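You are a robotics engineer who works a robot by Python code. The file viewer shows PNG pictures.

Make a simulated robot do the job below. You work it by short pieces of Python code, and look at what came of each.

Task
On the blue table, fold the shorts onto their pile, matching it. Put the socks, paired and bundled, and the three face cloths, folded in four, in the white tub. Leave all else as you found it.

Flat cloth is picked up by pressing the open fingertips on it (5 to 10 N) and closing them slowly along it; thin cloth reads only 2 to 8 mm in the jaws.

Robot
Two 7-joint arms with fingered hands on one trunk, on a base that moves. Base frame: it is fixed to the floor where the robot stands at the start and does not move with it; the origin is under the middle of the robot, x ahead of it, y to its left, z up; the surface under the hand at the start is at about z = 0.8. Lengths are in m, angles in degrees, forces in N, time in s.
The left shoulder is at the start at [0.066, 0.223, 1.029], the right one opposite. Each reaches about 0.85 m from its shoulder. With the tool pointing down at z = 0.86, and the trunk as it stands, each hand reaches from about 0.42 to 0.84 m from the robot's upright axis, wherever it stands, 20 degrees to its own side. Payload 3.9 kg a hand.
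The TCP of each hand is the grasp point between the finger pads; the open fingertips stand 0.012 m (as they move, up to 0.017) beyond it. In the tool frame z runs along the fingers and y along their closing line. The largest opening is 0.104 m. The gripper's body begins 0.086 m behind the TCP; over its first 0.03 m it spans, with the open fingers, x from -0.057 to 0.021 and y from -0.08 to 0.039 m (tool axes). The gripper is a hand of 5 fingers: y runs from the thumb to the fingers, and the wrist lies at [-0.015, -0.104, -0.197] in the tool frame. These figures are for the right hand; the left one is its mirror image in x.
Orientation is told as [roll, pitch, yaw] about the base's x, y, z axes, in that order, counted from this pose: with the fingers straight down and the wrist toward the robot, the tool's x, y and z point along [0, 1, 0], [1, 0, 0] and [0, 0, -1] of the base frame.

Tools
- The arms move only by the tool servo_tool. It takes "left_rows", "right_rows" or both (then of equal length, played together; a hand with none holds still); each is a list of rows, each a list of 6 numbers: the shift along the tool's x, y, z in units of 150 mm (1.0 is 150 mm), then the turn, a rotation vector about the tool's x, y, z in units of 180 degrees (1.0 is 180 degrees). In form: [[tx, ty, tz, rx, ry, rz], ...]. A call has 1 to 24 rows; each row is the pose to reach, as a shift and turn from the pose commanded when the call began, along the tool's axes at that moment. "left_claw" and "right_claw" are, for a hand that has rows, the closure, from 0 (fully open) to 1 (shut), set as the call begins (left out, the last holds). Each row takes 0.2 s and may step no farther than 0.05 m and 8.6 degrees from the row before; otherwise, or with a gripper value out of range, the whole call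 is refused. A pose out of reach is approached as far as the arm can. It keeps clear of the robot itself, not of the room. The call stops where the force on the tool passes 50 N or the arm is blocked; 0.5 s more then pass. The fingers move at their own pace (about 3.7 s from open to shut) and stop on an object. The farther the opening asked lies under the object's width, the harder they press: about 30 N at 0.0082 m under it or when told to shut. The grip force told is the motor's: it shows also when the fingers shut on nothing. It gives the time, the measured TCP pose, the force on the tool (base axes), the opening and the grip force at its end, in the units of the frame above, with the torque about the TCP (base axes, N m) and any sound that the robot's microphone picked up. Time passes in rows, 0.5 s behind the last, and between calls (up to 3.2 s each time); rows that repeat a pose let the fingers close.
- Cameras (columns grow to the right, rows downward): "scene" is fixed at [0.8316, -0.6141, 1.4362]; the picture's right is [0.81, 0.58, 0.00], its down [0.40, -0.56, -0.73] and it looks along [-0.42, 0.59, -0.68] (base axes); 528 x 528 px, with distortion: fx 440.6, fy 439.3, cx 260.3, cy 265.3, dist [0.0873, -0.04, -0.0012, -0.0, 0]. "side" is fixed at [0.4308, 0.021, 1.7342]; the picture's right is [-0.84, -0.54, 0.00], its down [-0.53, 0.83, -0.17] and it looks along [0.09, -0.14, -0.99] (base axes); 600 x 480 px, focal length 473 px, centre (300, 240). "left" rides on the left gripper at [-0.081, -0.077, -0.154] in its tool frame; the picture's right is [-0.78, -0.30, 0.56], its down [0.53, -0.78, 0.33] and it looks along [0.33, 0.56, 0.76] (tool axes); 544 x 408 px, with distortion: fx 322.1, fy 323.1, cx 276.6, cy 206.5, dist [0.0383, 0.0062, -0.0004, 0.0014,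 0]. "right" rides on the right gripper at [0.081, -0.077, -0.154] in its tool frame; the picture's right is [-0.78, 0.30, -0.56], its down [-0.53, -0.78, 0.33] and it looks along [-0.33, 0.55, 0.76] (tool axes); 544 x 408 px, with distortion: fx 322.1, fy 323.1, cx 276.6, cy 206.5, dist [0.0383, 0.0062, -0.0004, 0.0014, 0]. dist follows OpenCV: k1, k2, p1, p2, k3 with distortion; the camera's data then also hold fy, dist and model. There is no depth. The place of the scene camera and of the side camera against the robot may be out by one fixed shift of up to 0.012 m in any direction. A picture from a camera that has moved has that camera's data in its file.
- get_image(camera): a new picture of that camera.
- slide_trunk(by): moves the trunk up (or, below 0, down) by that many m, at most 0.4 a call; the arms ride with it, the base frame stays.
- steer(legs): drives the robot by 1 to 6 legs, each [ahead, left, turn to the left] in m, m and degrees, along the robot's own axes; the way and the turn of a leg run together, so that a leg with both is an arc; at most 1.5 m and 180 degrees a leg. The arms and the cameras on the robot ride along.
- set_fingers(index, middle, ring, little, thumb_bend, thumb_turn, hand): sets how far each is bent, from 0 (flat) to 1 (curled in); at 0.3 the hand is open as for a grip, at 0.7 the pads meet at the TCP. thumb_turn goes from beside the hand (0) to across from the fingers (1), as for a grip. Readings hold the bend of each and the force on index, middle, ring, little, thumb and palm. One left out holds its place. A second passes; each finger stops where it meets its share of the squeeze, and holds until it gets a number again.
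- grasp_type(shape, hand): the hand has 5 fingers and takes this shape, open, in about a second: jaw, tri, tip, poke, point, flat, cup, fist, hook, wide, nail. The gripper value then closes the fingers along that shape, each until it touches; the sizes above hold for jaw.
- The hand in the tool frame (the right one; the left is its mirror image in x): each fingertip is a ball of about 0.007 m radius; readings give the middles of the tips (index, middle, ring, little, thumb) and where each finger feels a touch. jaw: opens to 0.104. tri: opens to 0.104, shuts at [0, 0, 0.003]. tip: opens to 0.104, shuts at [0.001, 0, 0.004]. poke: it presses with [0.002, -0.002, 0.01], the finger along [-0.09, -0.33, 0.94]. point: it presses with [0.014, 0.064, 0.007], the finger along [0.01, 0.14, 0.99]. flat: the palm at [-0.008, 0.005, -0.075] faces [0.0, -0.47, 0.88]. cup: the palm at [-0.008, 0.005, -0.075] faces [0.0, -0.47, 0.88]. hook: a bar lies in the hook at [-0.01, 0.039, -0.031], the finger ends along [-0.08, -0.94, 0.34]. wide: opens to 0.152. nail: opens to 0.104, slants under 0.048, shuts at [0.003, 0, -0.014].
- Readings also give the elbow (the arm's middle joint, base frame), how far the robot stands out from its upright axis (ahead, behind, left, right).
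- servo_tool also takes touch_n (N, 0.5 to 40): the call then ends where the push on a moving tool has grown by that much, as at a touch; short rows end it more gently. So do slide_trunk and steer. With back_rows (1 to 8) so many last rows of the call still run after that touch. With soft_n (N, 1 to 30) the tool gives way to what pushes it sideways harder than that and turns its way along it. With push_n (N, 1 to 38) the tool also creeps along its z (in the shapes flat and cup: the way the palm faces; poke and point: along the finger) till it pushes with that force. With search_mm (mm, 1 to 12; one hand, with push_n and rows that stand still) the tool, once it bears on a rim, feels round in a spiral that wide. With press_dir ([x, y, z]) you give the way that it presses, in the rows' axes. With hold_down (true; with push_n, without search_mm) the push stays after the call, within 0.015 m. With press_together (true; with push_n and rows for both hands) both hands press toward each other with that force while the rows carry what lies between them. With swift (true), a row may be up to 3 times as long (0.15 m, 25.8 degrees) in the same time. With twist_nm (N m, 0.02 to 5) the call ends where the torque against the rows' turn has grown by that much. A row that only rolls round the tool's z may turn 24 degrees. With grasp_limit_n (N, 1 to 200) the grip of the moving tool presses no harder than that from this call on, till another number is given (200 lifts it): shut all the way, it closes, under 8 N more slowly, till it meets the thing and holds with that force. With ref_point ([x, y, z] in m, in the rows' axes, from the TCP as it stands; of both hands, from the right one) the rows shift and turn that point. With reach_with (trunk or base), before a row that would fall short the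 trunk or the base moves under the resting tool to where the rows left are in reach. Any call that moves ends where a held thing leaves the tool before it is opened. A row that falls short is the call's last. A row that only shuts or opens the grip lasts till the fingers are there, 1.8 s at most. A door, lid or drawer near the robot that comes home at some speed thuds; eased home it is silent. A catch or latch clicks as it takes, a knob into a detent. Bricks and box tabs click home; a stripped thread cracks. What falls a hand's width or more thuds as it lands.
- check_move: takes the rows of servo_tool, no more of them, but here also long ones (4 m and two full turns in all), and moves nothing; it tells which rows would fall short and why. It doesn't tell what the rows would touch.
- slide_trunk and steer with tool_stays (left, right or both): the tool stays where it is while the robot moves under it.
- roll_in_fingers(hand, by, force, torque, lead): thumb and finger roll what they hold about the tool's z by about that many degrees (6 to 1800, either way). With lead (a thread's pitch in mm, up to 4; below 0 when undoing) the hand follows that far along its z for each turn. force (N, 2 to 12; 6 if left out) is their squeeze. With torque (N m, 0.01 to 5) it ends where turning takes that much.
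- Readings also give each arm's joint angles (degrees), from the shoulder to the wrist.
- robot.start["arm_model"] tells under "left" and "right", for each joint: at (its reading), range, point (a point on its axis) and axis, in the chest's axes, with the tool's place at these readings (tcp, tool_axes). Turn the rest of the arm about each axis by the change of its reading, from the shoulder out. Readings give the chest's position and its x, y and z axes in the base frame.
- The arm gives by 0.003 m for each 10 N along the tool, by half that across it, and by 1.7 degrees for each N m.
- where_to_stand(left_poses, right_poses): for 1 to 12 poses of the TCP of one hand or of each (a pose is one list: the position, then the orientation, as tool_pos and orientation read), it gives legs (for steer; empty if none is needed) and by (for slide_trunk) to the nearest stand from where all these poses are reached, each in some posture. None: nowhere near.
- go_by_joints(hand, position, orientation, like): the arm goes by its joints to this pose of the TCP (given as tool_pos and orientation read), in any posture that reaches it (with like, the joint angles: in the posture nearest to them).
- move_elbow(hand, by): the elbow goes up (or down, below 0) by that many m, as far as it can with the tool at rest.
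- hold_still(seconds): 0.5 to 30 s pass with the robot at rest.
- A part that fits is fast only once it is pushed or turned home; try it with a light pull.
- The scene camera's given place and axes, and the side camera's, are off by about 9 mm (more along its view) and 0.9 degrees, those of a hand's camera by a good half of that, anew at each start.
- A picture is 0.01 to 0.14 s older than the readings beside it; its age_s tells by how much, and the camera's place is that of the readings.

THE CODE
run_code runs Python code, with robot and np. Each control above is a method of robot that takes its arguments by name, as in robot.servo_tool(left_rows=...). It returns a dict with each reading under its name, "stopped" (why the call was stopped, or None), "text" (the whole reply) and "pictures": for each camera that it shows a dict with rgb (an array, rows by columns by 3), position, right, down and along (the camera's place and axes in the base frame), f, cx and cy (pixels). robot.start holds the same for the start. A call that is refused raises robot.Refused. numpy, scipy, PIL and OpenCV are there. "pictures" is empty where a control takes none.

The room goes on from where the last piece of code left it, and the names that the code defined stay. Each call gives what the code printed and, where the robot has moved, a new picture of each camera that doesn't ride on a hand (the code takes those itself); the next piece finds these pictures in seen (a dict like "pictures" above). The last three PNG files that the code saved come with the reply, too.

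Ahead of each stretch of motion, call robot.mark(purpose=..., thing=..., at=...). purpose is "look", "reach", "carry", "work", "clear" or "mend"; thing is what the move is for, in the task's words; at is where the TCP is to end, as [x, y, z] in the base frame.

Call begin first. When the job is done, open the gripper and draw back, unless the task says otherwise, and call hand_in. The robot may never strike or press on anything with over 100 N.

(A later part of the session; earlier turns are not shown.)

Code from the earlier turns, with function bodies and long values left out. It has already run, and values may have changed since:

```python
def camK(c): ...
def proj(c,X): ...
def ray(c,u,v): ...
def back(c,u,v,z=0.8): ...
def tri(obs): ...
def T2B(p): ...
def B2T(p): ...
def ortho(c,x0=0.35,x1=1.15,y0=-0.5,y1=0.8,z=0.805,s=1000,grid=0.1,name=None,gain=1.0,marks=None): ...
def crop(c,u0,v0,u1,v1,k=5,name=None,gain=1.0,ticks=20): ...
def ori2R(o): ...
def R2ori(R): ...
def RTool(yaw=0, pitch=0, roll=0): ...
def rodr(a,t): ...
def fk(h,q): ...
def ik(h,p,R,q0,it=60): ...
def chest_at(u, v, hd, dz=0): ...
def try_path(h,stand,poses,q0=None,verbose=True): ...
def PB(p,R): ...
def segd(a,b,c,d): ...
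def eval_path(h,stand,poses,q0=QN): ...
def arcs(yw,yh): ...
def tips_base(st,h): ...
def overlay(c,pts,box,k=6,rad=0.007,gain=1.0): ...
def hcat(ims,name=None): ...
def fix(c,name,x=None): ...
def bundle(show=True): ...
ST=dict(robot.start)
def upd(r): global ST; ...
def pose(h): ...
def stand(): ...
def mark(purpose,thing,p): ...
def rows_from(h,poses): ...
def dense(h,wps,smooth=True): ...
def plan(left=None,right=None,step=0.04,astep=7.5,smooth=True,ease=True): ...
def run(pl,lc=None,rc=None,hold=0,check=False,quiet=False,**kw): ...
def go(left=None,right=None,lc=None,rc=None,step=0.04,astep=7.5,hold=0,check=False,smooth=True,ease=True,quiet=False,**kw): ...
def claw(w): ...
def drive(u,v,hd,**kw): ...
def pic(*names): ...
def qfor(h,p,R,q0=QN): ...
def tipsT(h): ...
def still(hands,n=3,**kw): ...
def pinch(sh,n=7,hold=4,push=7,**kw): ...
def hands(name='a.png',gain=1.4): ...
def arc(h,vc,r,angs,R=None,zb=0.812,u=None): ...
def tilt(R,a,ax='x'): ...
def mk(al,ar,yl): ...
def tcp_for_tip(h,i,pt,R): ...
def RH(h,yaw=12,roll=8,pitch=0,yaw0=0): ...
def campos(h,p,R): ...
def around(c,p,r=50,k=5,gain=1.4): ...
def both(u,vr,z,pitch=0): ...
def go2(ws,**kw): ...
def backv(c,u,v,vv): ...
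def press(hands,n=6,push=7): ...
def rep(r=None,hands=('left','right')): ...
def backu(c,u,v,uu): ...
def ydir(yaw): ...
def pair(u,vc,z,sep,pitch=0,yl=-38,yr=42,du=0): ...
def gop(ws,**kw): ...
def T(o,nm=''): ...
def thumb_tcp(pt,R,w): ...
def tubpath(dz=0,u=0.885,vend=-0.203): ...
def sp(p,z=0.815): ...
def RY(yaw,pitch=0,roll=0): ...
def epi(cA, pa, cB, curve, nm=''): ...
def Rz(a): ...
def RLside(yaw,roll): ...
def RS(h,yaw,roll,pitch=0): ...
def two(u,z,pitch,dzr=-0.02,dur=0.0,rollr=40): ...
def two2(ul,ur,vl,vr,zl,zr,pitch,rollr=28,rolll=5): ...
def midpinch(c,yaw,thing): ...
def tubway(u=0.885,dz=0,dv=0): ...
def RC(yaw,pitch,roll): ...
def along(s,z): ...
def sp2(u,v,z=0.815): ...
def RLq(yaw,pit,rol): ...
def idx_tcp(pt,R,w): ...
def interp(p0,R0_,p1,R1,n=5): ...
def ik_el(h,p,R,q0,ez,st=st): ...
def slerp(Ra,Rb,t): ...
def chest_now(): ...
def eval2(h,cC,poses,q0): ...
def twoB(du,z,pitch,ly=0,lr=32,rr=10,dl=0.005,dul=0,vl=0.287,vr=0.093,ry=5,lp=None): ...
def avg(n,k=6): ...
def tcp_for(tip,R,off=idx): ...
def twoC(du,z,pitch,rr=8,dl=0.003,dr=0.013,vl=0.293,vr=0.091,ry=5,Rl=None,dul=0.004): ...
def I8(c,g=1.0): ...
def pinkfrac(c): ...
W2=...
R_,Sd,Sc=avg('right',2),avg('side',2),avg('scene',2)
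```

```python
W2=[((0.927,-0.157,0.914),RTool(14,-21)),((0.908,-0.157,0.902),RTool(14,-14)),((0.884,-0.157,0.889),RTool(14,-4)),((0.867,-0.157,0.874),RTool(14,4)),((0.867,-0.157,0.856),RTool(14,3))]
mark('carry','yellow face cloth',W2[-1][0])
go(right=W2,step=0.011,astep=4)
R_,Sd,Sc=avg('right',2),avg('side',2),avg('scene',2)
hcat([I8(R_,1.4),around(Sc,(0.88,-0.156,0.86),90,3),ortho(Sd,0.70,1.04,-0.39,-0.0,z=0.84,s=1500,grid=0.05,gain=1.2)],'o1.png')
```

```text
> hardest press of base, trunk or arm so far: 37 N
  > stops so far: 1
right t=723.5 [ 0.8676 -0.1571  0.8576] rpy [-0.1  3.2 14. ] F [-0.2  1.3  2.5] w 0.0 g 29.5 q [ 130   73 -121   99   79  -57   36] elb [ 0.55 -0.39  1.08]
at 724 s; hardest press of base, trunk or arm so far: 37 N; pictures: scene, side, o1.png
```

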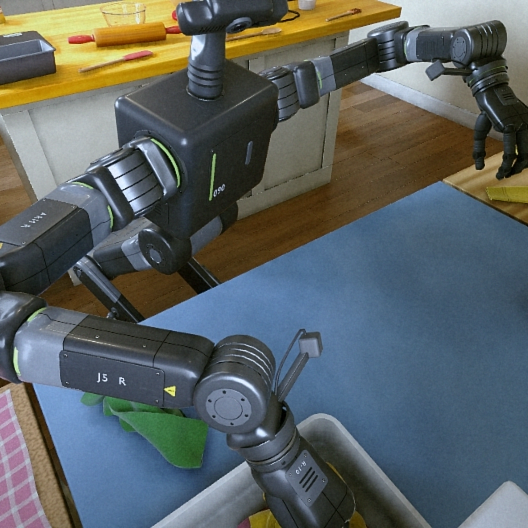

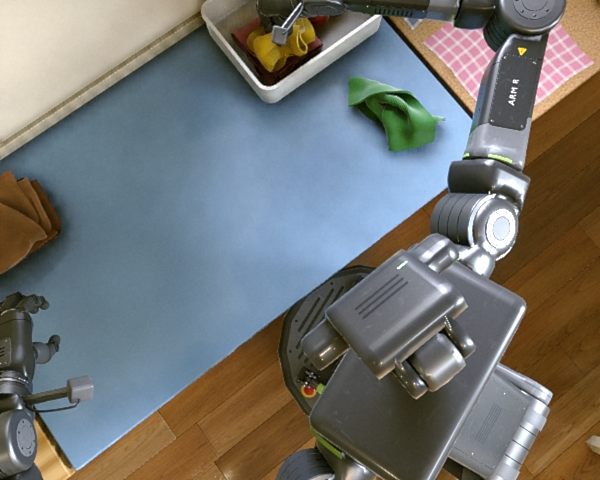

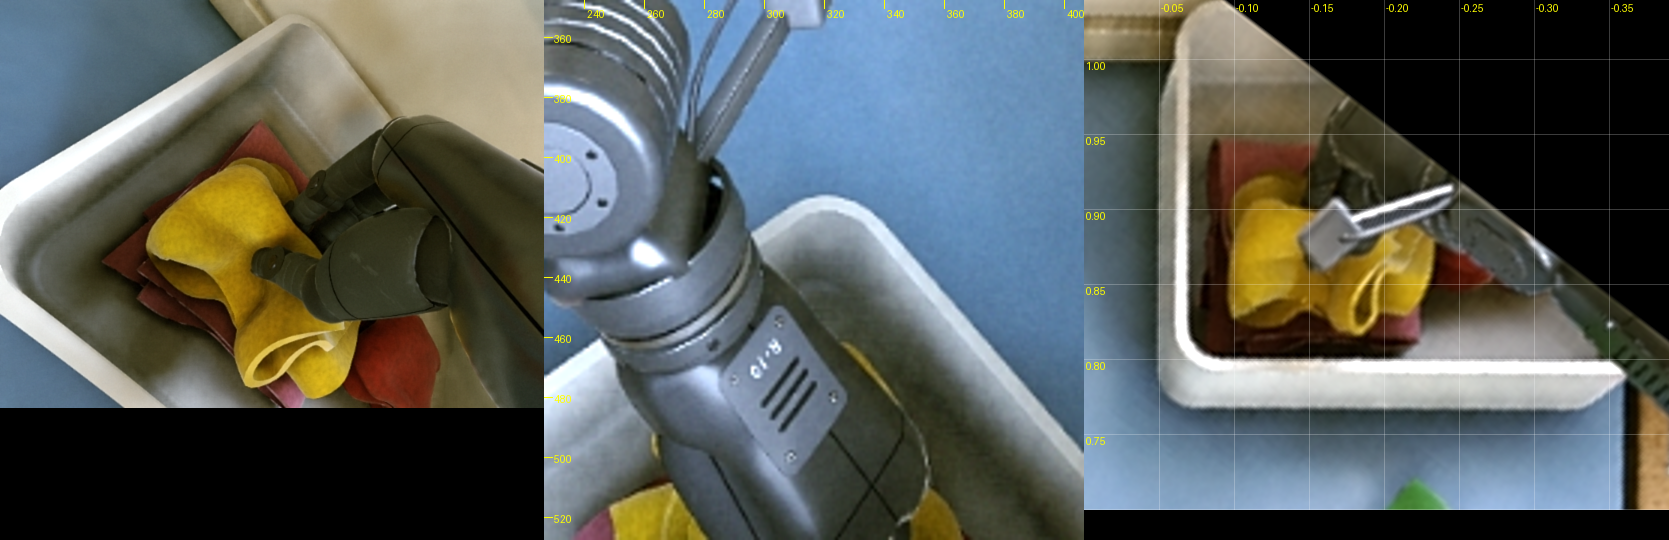

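```python
R_,Sd=avg('right',4),avg('side',4)
u_,v_=proj(Sd,T2B((0.87,-0.157,0.84)))[0]
hcat([crop(R_,100,120,400,408,3,gain=1.8),crop(Sd,int(u_)-50,0,int(u_)+50,90,9,gain=1.4)],'o1.png')
print(np.round(tipsT('right'),3)); print({k:v for k,v in ST.items() if 'right' in k and ('force' in k or 'touch' in k)})
```

```text
[[ 0.879 -0.148  0.851]
 [ 0.876 -0.169  0.854]
 [ 0.875 -0.185  0.858]
 [ 0.881 -0.198  0.87 ]
 [ 0.858 -0.15   0.855]]
{'right_contact_force': [0.2, 1.3, 2.5], 'right_finger_force': 29.5, 'right_finger forces': [0.0, 0.0, 0.0, 0.1, 0.0, 0.0], 'right_mean force': [1.82, 0.01, 6.94], 'right_touch': [None, [-0.0066, 0.0014, 0.0118], None, None, None]}
at 724 s; hardest press of base, trunk or arm so far: 37 N; pictures: o1.png
```

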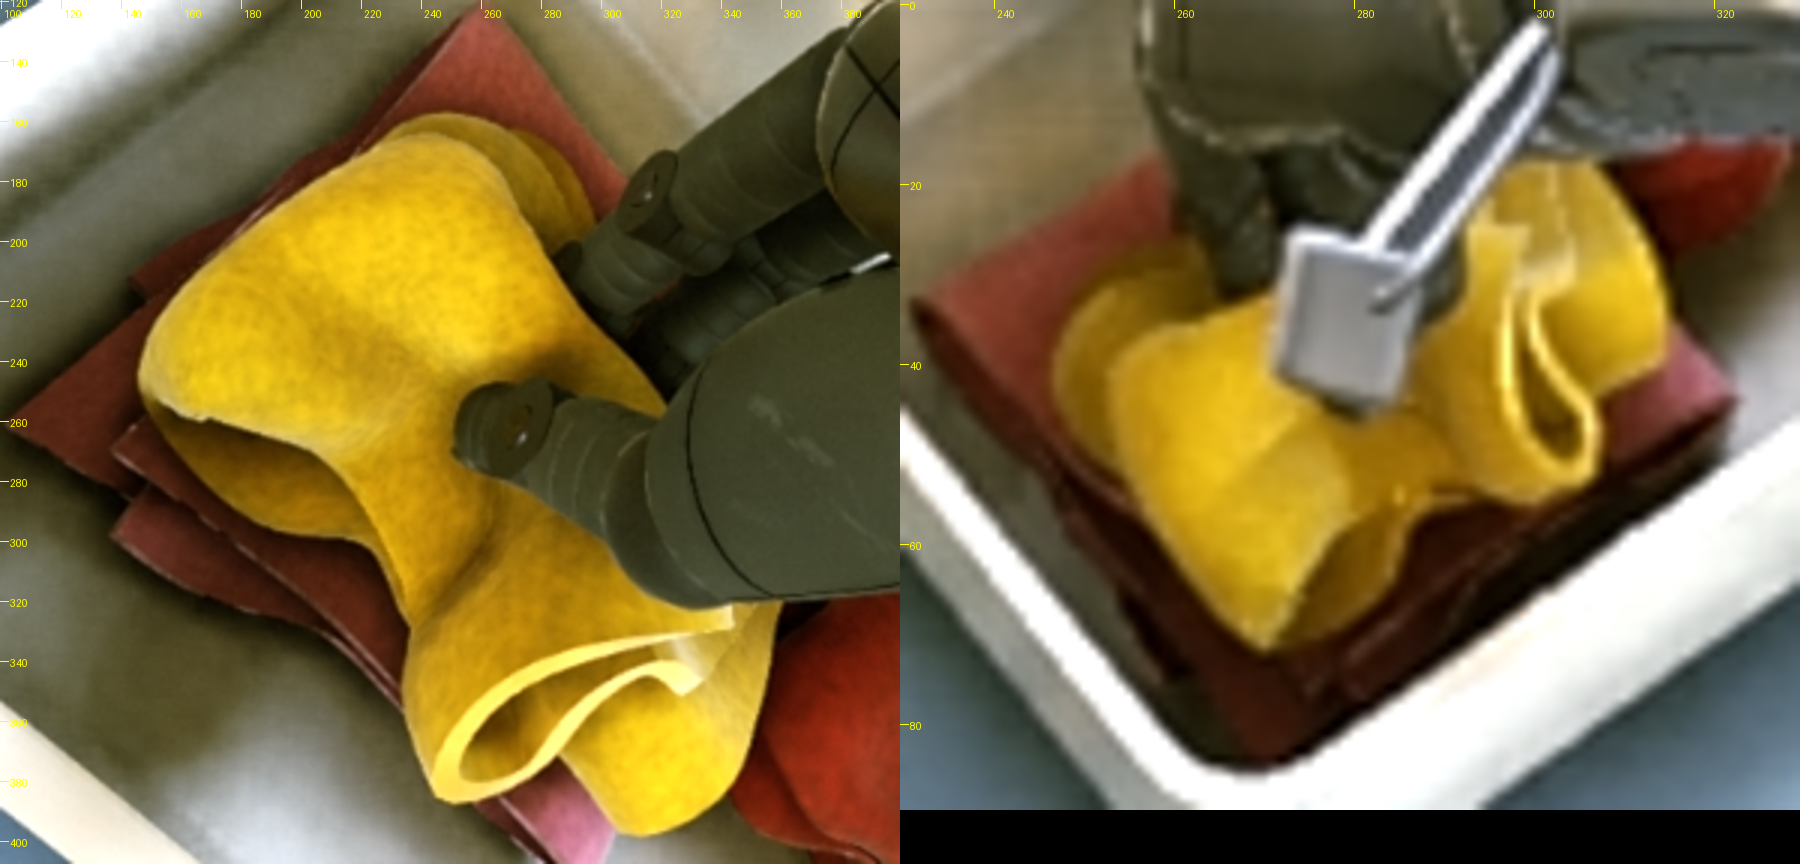

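```python
W=[((0.872,-0.157,0.878),RTool(14,12,-4)),((0.876,-0.157,0.892),RTool(14,26,-10))]
o=eval2('right',chest_now(),[(np.array(p),R) for p,R in W],ST['right_joint angles']);print(o[0])
mark('mend','yellow face cloth',W[-1][0])
go(right=W,step=0.011,astep=5)
R_,Sd,Sc=avg('right',2),avg('side',2),avg('scene',2)
hcat([I8(R_,1.6),crop(Sd,int(u_)-50,0,int(u_)+50,90,6,gain=1.4),around(Sc,(0.88,-0.156,0.86),90,3)],'o1.png')
```

```text
23.881074346005178
  > hardest press of base, trunk or arm so far: 37 N
  > stops so far: 1
right t=725.2 [ 0.8758 -0.1564  0.8907] rpy [-9.9 25.5 14. ] F [ 0.4  1.2 -0.7] w 0.0 g 30.2 q [ 130   54 -122   76   96  -79   20] elb [ 0.61 -0.31  1.12]
at 725 s; hardest press of base, trunk or arm so far: 37 N; pictures: scene, side, o1.png
```

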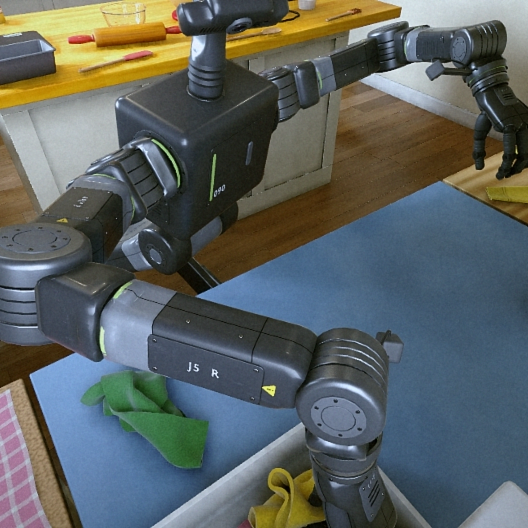

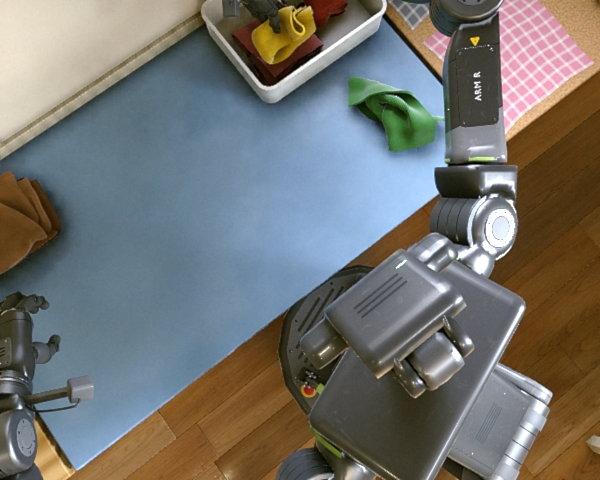

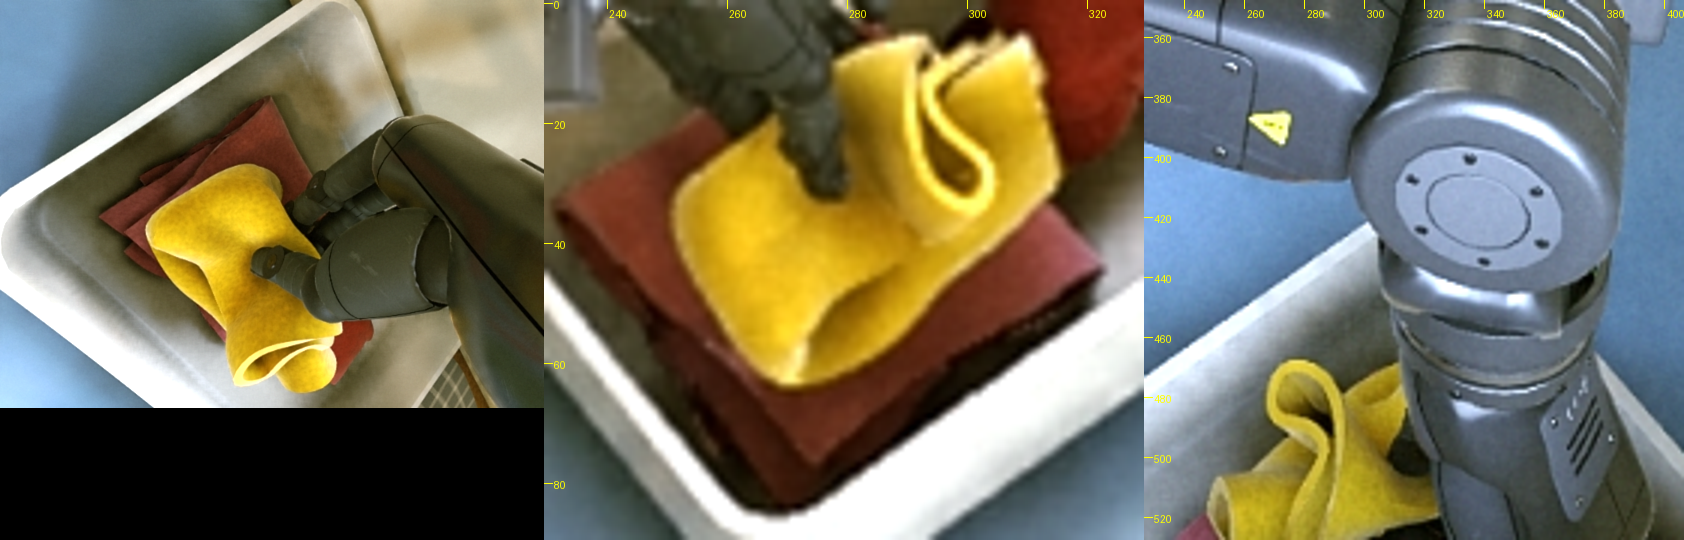

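```python
R_,Sd,Sc=avg('right',4),avg('side',4),avg('scene',4)
T([(Sd,314,28),(Sc,252,510),(R_,312,388)],'near-right lower')
T([(Sd,271,63),(R_,152,250)],'near-left')
T([(Sd,301,33),(Sc,272,468),(R_,242,380)],'near-right upper')
hcat([crop(R_,130,130,400,408,3,gain=1.9),crop(Sc,230,450,400,528,6,gain=1.4)],'o1.png')
print(np.round(B2T(R_['position']),3))
```

```text
near-right lower [ 0.834 -0.215  0.895] [[-0.1, -6.8], [-0.2, -0.4], [-21.5, -2.2]]
near-left [ 0.829 -0.108  0.868] [[1.7, -1.4], [-5.7, -6.8]]
near-right upper [ 0.82  -0.174  0.912] [[0.7, 0.1], [2.3, 1.3], [-1.5, 4.2]]
[ 0.838 -0.064  1.036]
at 725 s; hardest press of base, trunk or arm so far: 37 N; pictures: o1.png
```

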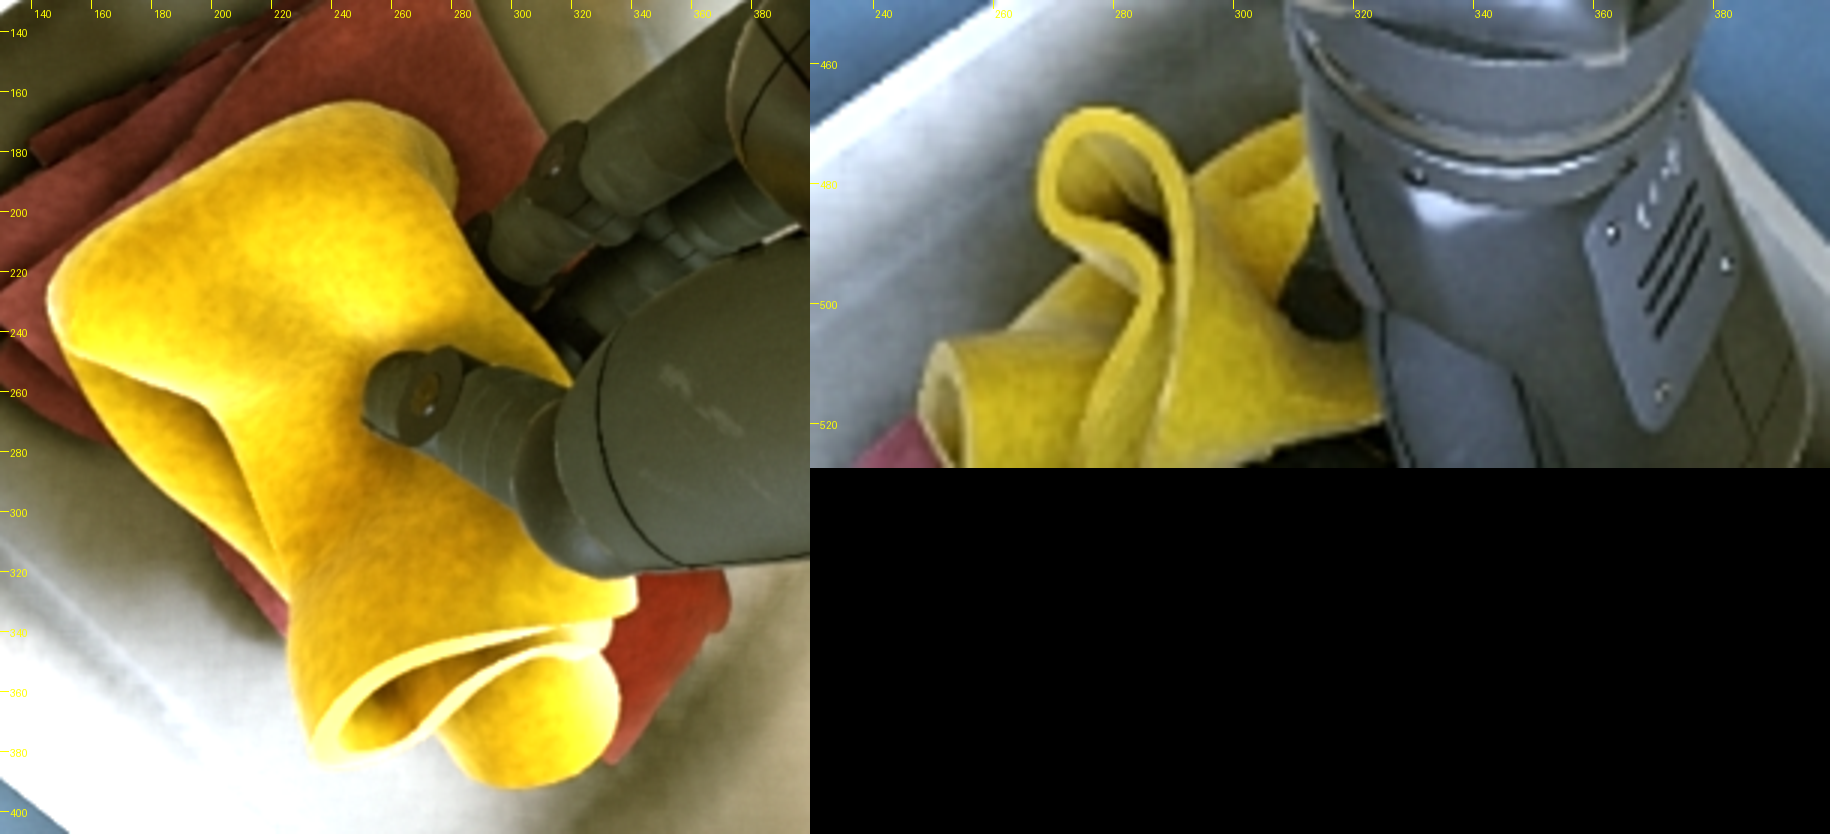

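```python
W=[((0.868,-0.156,0.873),RTool(14,24,-8)),((0.874,-0.156,0.861),RTool(14,14,-4)),((0.880,-0.156,0.851),RTool(14,3,0))]
mark('carry','yellow face cloth',W[-1][0])
go(right=W,step=0.009,astep=4)
R_,Sd,Sc=avg('right',2),avg('side',2),avg('scene',2)
hcat([I8(R_,1.7),crop(Sd,int(u_)-50,0,int(u_)+50,90,6,gain=1.4),around(Sc,(0.88,-0.156,0.86),90,3)],'o1.png')
```

```text
> hardest press of base, trunk or arm so far: 37 N
  > stops so far: 1
right t=727.5 [ 0.8794 -0.1559  0.8526] rpy [-0.1  3.1 14. ] F [-1.1  0.4  3.3] w 0.0 g 30.3 q [ 130   71 -123   97   80  -55   35] elb [ 0.55 -0.38  1.08]
at 728 s; hardest press of base, trunk or arm so far: 37 N; pictures: scene, side, o1.png
```

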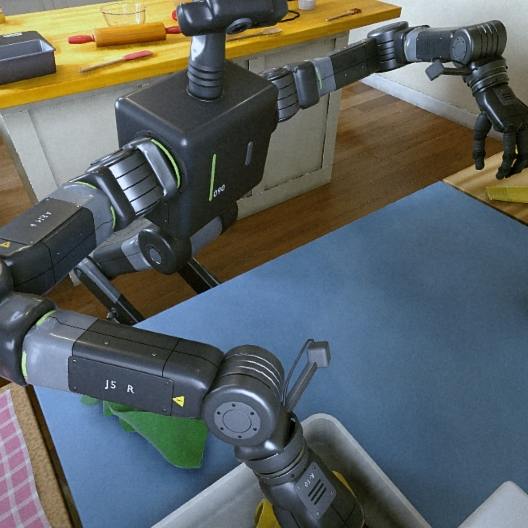

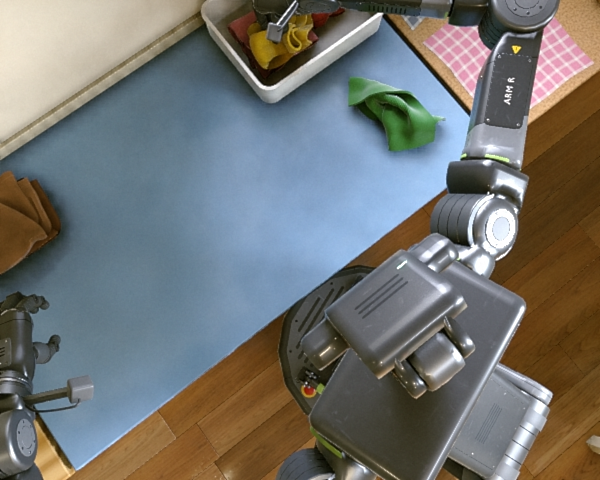

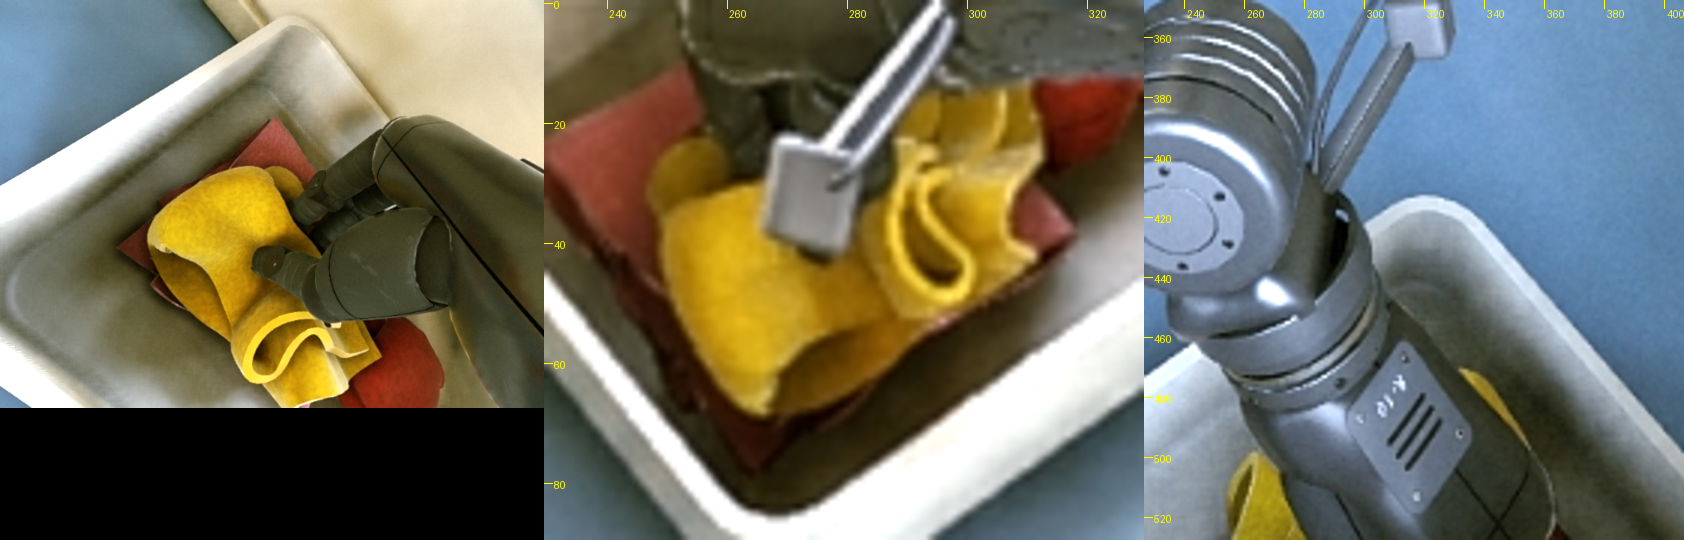

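```python
mark('clear','yellow face cloth',(0.80,-0.15,0.96))
still(['right'],1,right_claw=claw(0.062))
R_,Sd=pic('right','side')
hcat([I8(R_,1.7),crop(Sd,int(u_)-50,0,int(u_)+50,90,6,gain=1.4)],'o1.png')
```

```text
> hardest press of base, trunk or arm so far: 37 N
  > stops so far: 1
right t=728.9 [ 0.8799 -0.1561  0.851 ] rpy [-0.2  3.1 13.9] F [0.  1.2 0.4] w 0.0437 g 17.7 q [ 130   71 -123   97   80  -55   35] elb [ 0.55 -0.38  1.08]
at 729 s; hardest press of base, trunk or arm so far: 37 N; pictures: scene, side, o1.png
```

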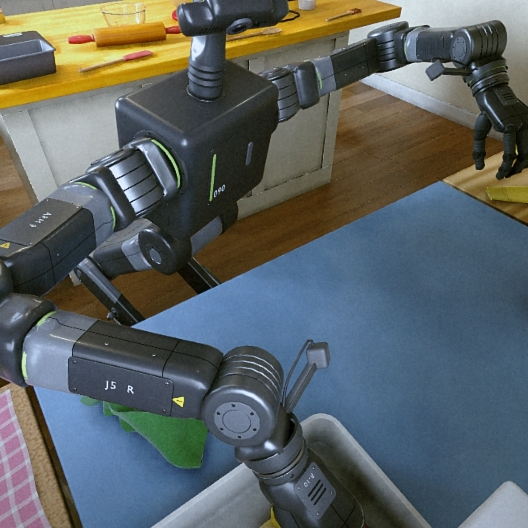

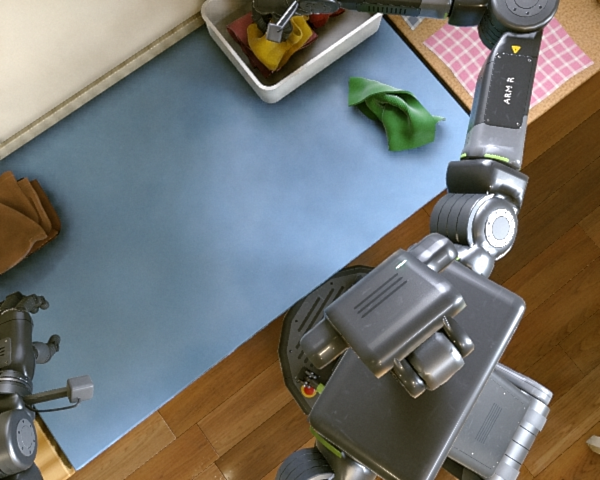

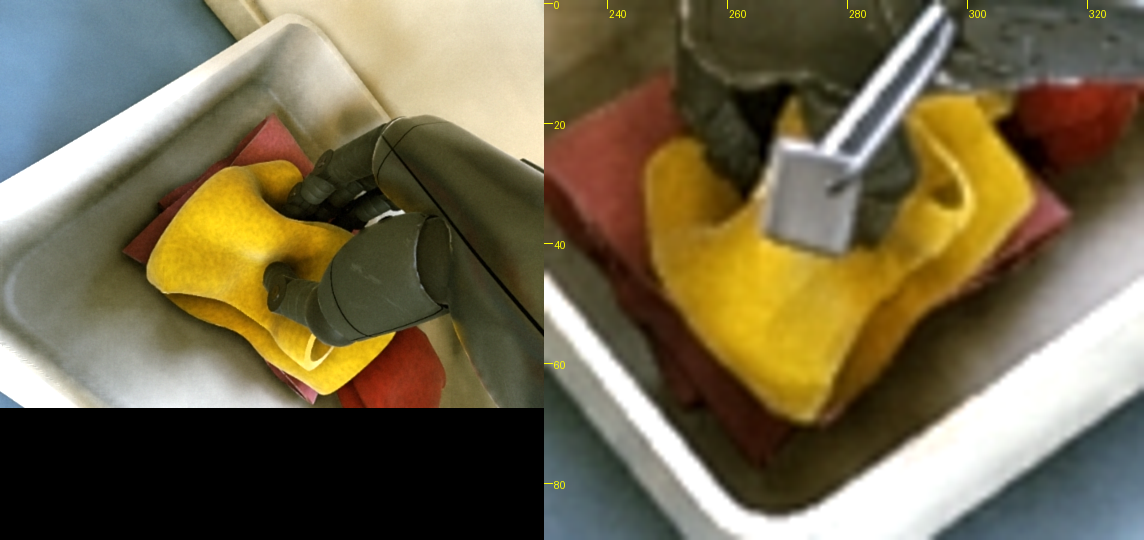

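```python
r=robot.get_image(camera='right');print(r['text'][:1500])
R_,Sd=pic('right','side')
hcat([I8(R_,1.7),crop(Sd,int(u_)-50,0,int(u_)+50,90,6,gain=1.4)],'o1.png')
```

```text
taken
at 730 s; hardest press of base, trunk or arm so far: 37 N; pictures: o1.png
```

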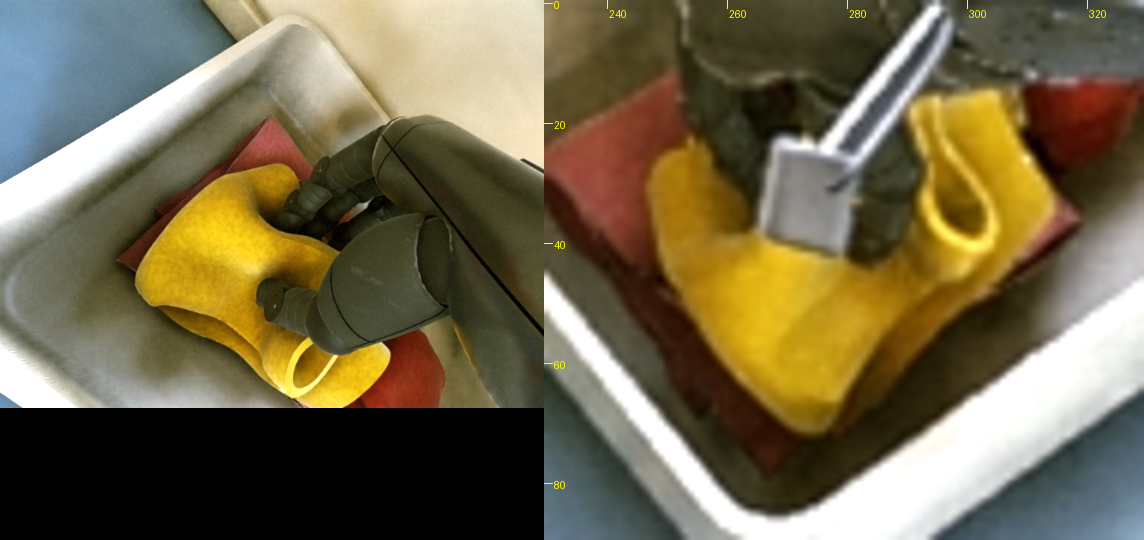

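```python
go(right=[((0.879,-0.156,0.89),RTool(14,2)),((0.84,-0.15,0.945),RTool(22,-3)),((0.78,-0.14,0.96),RTool(30,-5))],step=0.03)
print(np.round(tipsT('right')-pose('right')[0],3))
R_,Sd,Sc=avg('right',2),avg('side',3),avg('scene',2)
hcat([I8(R_,1.5),crop(Sd,int(u_)-55,0,int(u_)+65,100,6,gain=1.4),around(Sc,(0.88,-0.156,0.86),90,3)],'o1.png')
```

```text
> hardest press of base, trunk or arm so far: 37 N
  > stops so far: 1
right t=731.8 [ 0.7795 -0.1411  0.9593] rpy [ 0.  -5.  29.9] F [ 0.3  1.5 -0.6] w 0.0616 g 0.1 q [ 142   86 -109  117   86  -68   22] elb [ 0.49 -0.43  1.05]
[[ 0.029  0.024 -0.001]
 [ 0.038  0.009 -0.   ]
 [ 0.046 -0.005  0.003]
 [ 0.056 -0.018  0.016]
 [-0.033 -0.019 -0.006]]
at 732 s; hardest press of base, trunk or arm so far: 37 N; pictures: scene, side, o1.png
```

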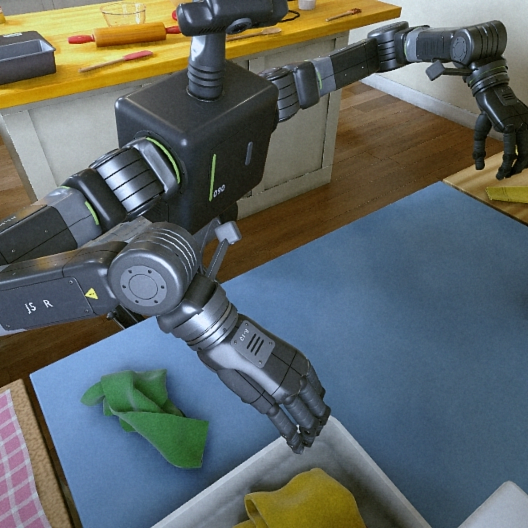

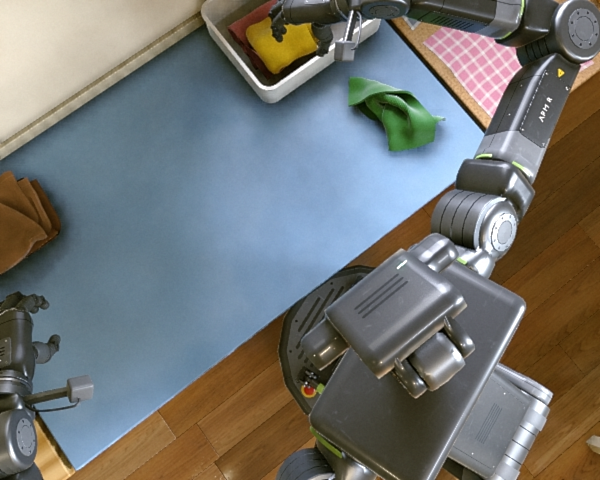

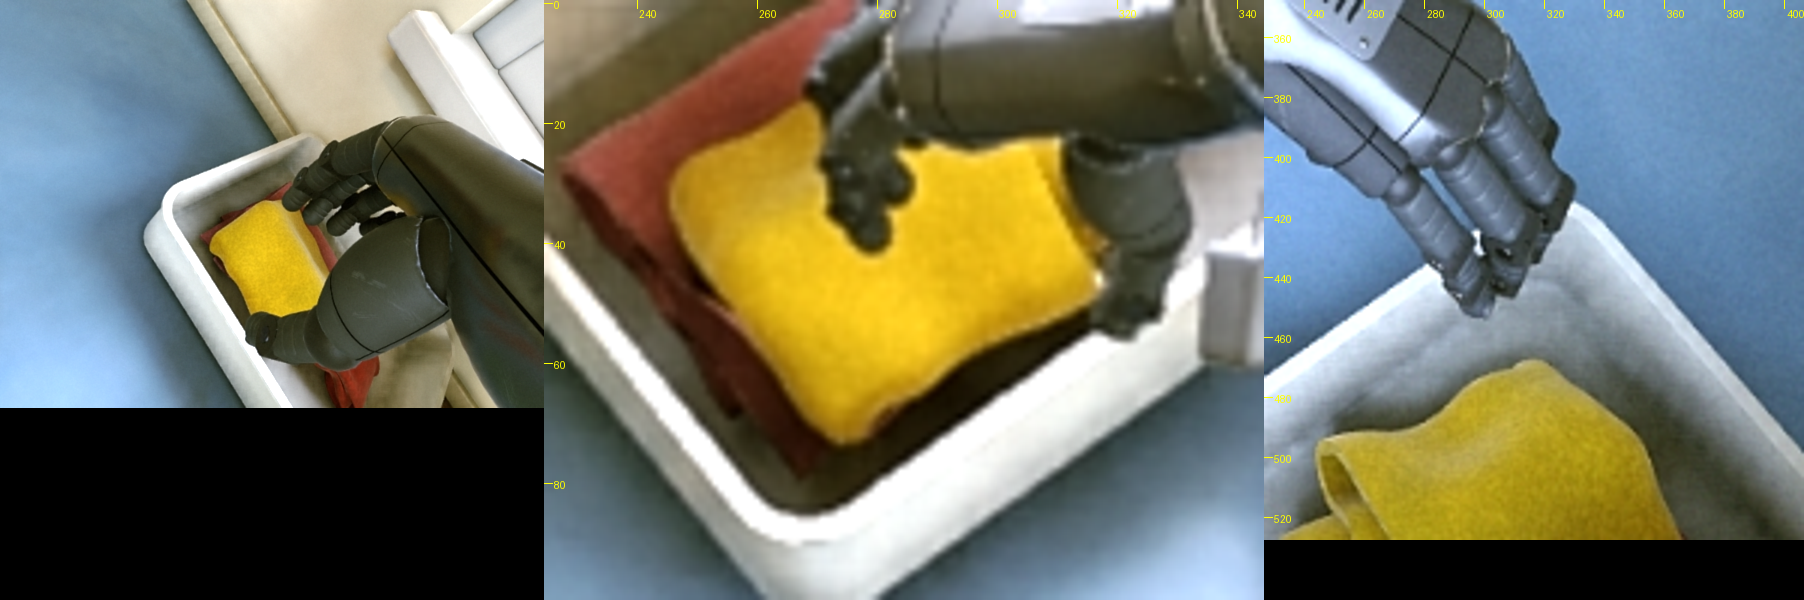

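```python
R_,Sd,Sc=avg('right',5),avg('side',5),avg('scene',5)
hcat([crop(R_,190,175,350,335,5,gain=1.4),crop(Sc,220,450,390,528,6,gain=1.5)],'o1.png')
T([(Sd,275,73),(Sc,313,468),(R_,211,243)],'near-left')
T([(Sd,317,48),(Sc,246,495)],'near-right upper')
T([(Sd,246,30),(R_,270,200)],'far-left')
print(np.round(B2T(R_['position']),3))
```

```text
near-left [ 0.823 -0.109  0.832] [[0.5, 0.1], [1.2, -0.2], [0.4, 0.7]]
near-right upper [ 0.805 -0.204  0.852] [[0.5, -0.0], [0.9, 0.0]]
far-left [ 0.923 -0.108  0.838] [[-0.1, 6.2], [10.6, 0.1]]
[ 0.666 -0.119  1.093]
at 732 s; hardest press of base, trunk or arm so far: 37 N; pictures: o1.png
```

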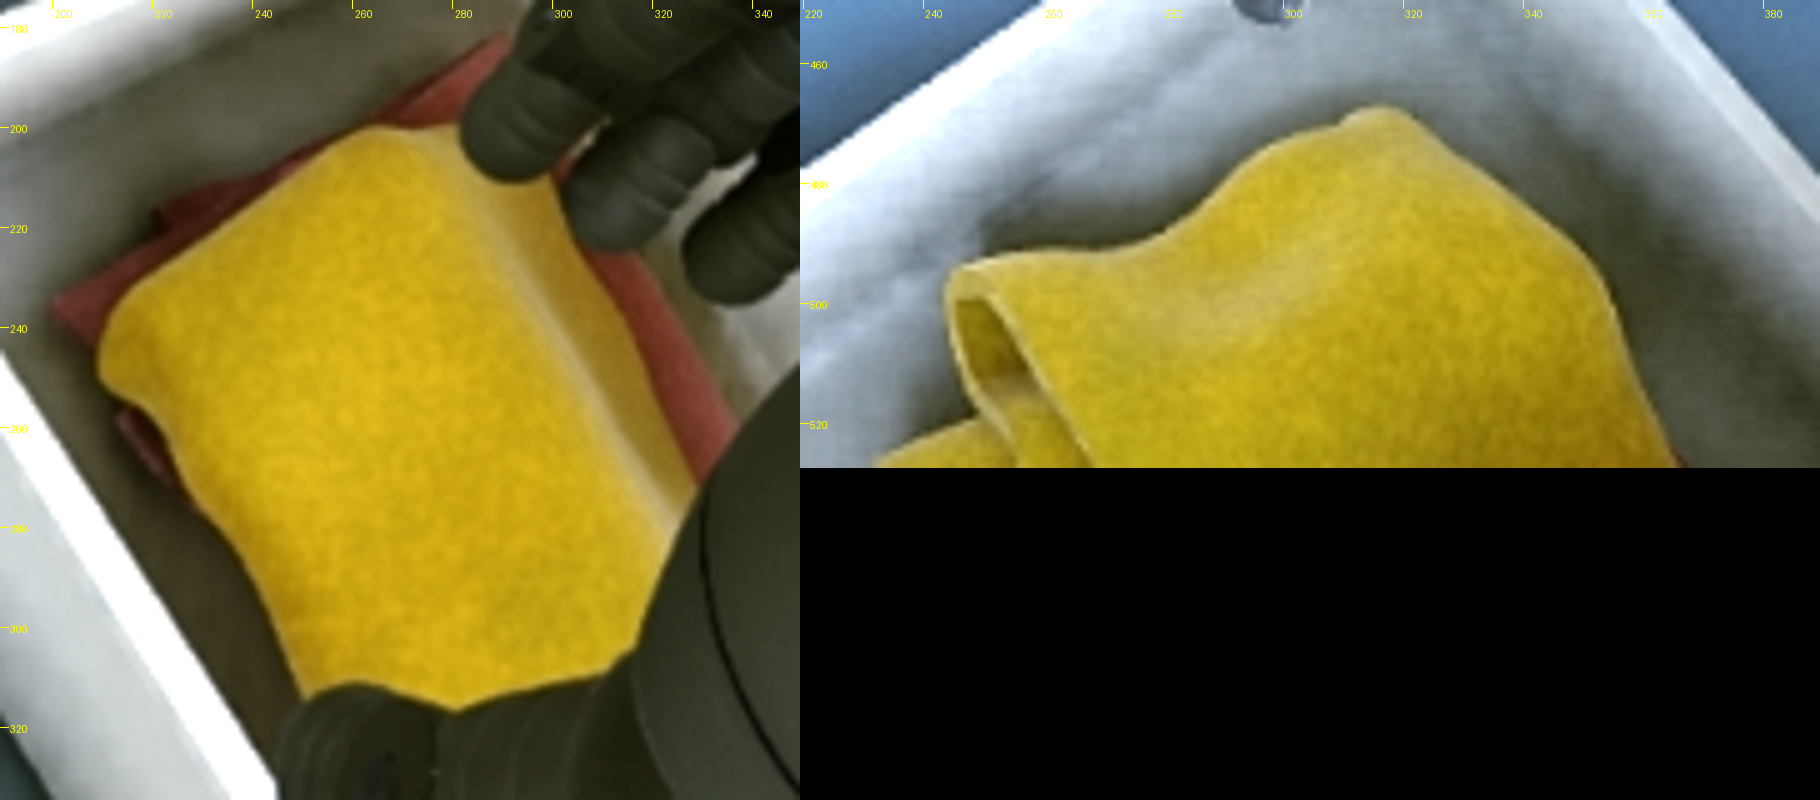

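```python
a=ortho(Sd,0.48,0.78,-0.39,-0.12,z=0.815,s=3000,grid=0.05,gain=1.3)
b=ortho(Sc,0.48,0.78,-0.39,-0.12,z=0.815,s=3000,grid=0.05,gain=1.5)
hcat([a,b],'o1.png')
hcat([crop(Sd,335,60,455,165,7,gain=1.4),crop(Sc,70,355,220,480,6,gain=1.7)],'o2.png')
```

```text
at 732 s; hardest press of base, trunk or arm so far: 37 N; pictures: o1.png, o2.png
```

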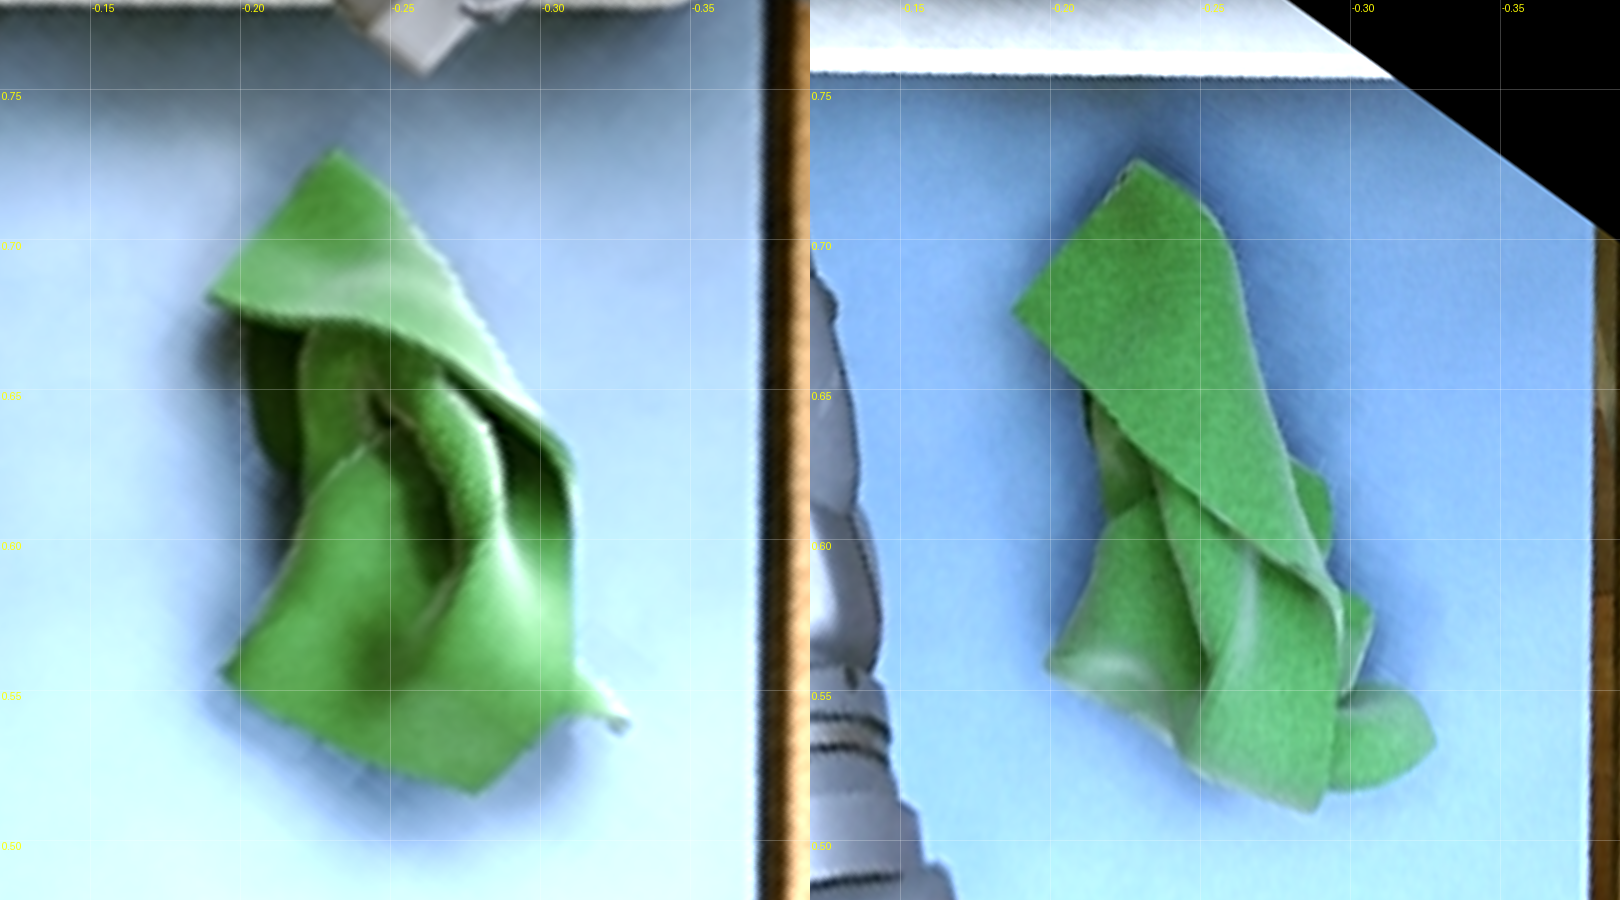

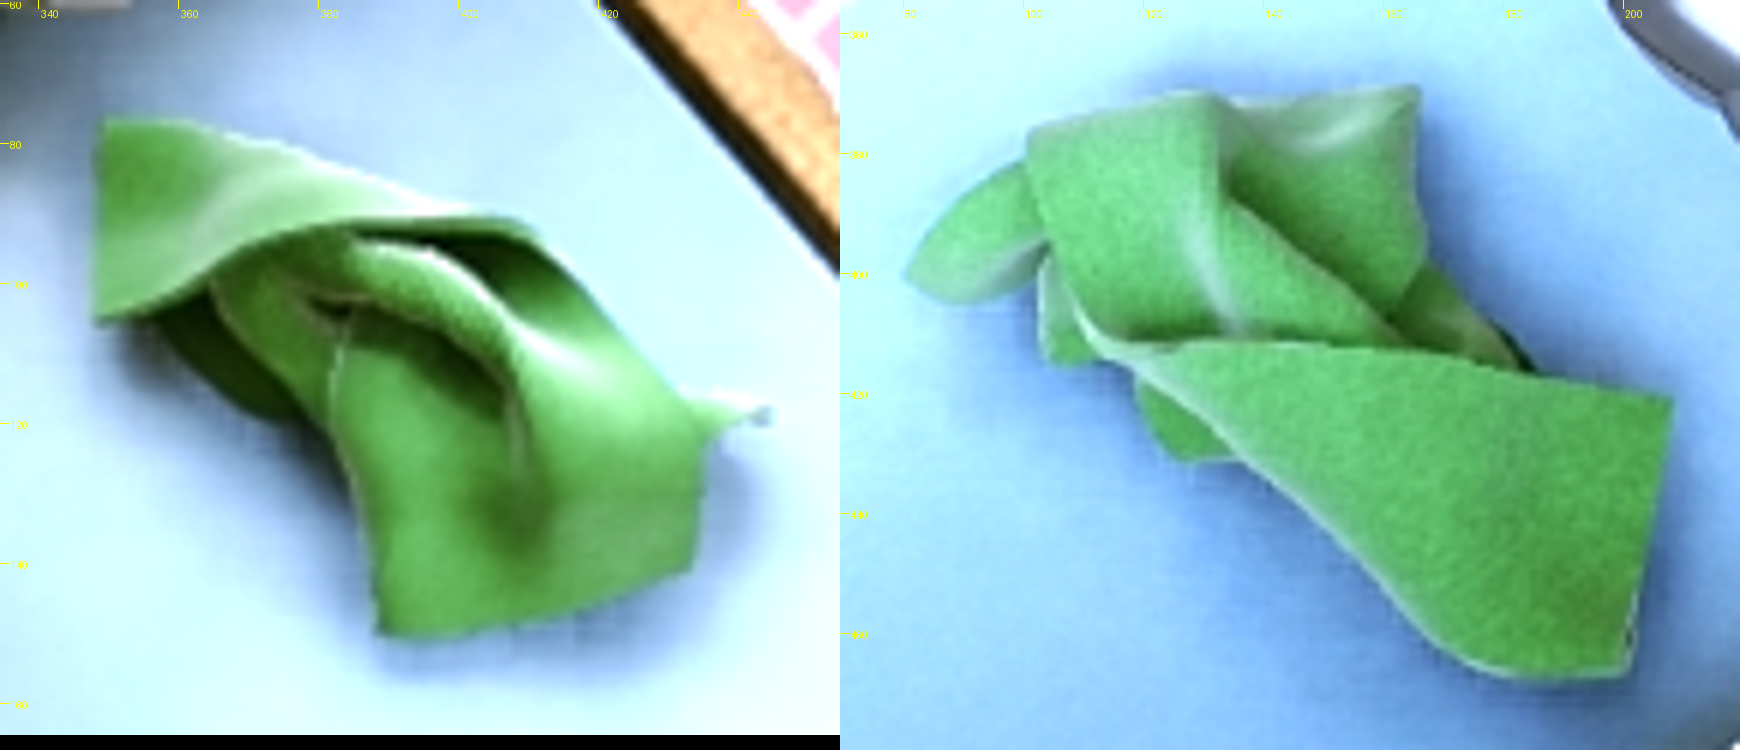

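```python
T([(Sd,348,105.5),(Sc,208,420.5)],'corner A')
T([(Sd,349.3,77),(Sc,201,465)],'fold B')
T([(Sd,388,150),(Sc,166,369)],'corner C')
T([(Sd,433,141),(Sc,101,377)],'D')
T([(Sd,445,118.5),(Sc,80,400)],'E')
poly=[(208,420.5),(185,416.5),(165,413),(145,411),(125,411),(113,411)]
for px in [(355,104),(362,100),(370,95),(380,92),(395,91),(408,92)]:
    epi(Sd,px,Sc,poly,str(px))
```

```text
corner A [ 0.679 -0.188  0.821] [[0.5, -0.1], [0.7, 0.0]]
fold B [ 0.728 -0.228  0.821] [[-0.2, 0.0], [-0.3, -0.0]]
corner C [ 0.556 -0.196  0.811] [[0.9, -0.1], [1.1, 0.1]]
D [ 0.513 -0.284  0.813] [[2.7, -0.7], [3.5, 0.3]]
E [ 0.536 -0.328  0.821] [[0.5, -0.1], [0.7, 0.1]]
(355, 104) [ 0.672 -0.198  0.826] err 0.2 [200.  419.1]
(362, 100) [ 0.667 -0.21   0.837] err 0.0 [189.6 417.3]
(370, 95) [ 0.661 -0.224  0.85 ] err 0.0 [178.  415.3]
(380, 92) [ 0.652 -0.24   0.859] err 0.3 [164.  412.9]
(395, 91) [ 0.634 -0.263  0.863] err 0.3 [142. 411.]
(408, 92) [ 0.617 -0.284  0.86 ] err 0.2 [123.8 411. ]
at 732 s; hardest press of base, trunk or arm so far: 37 N; pictures: none, as the robot has not moved
```

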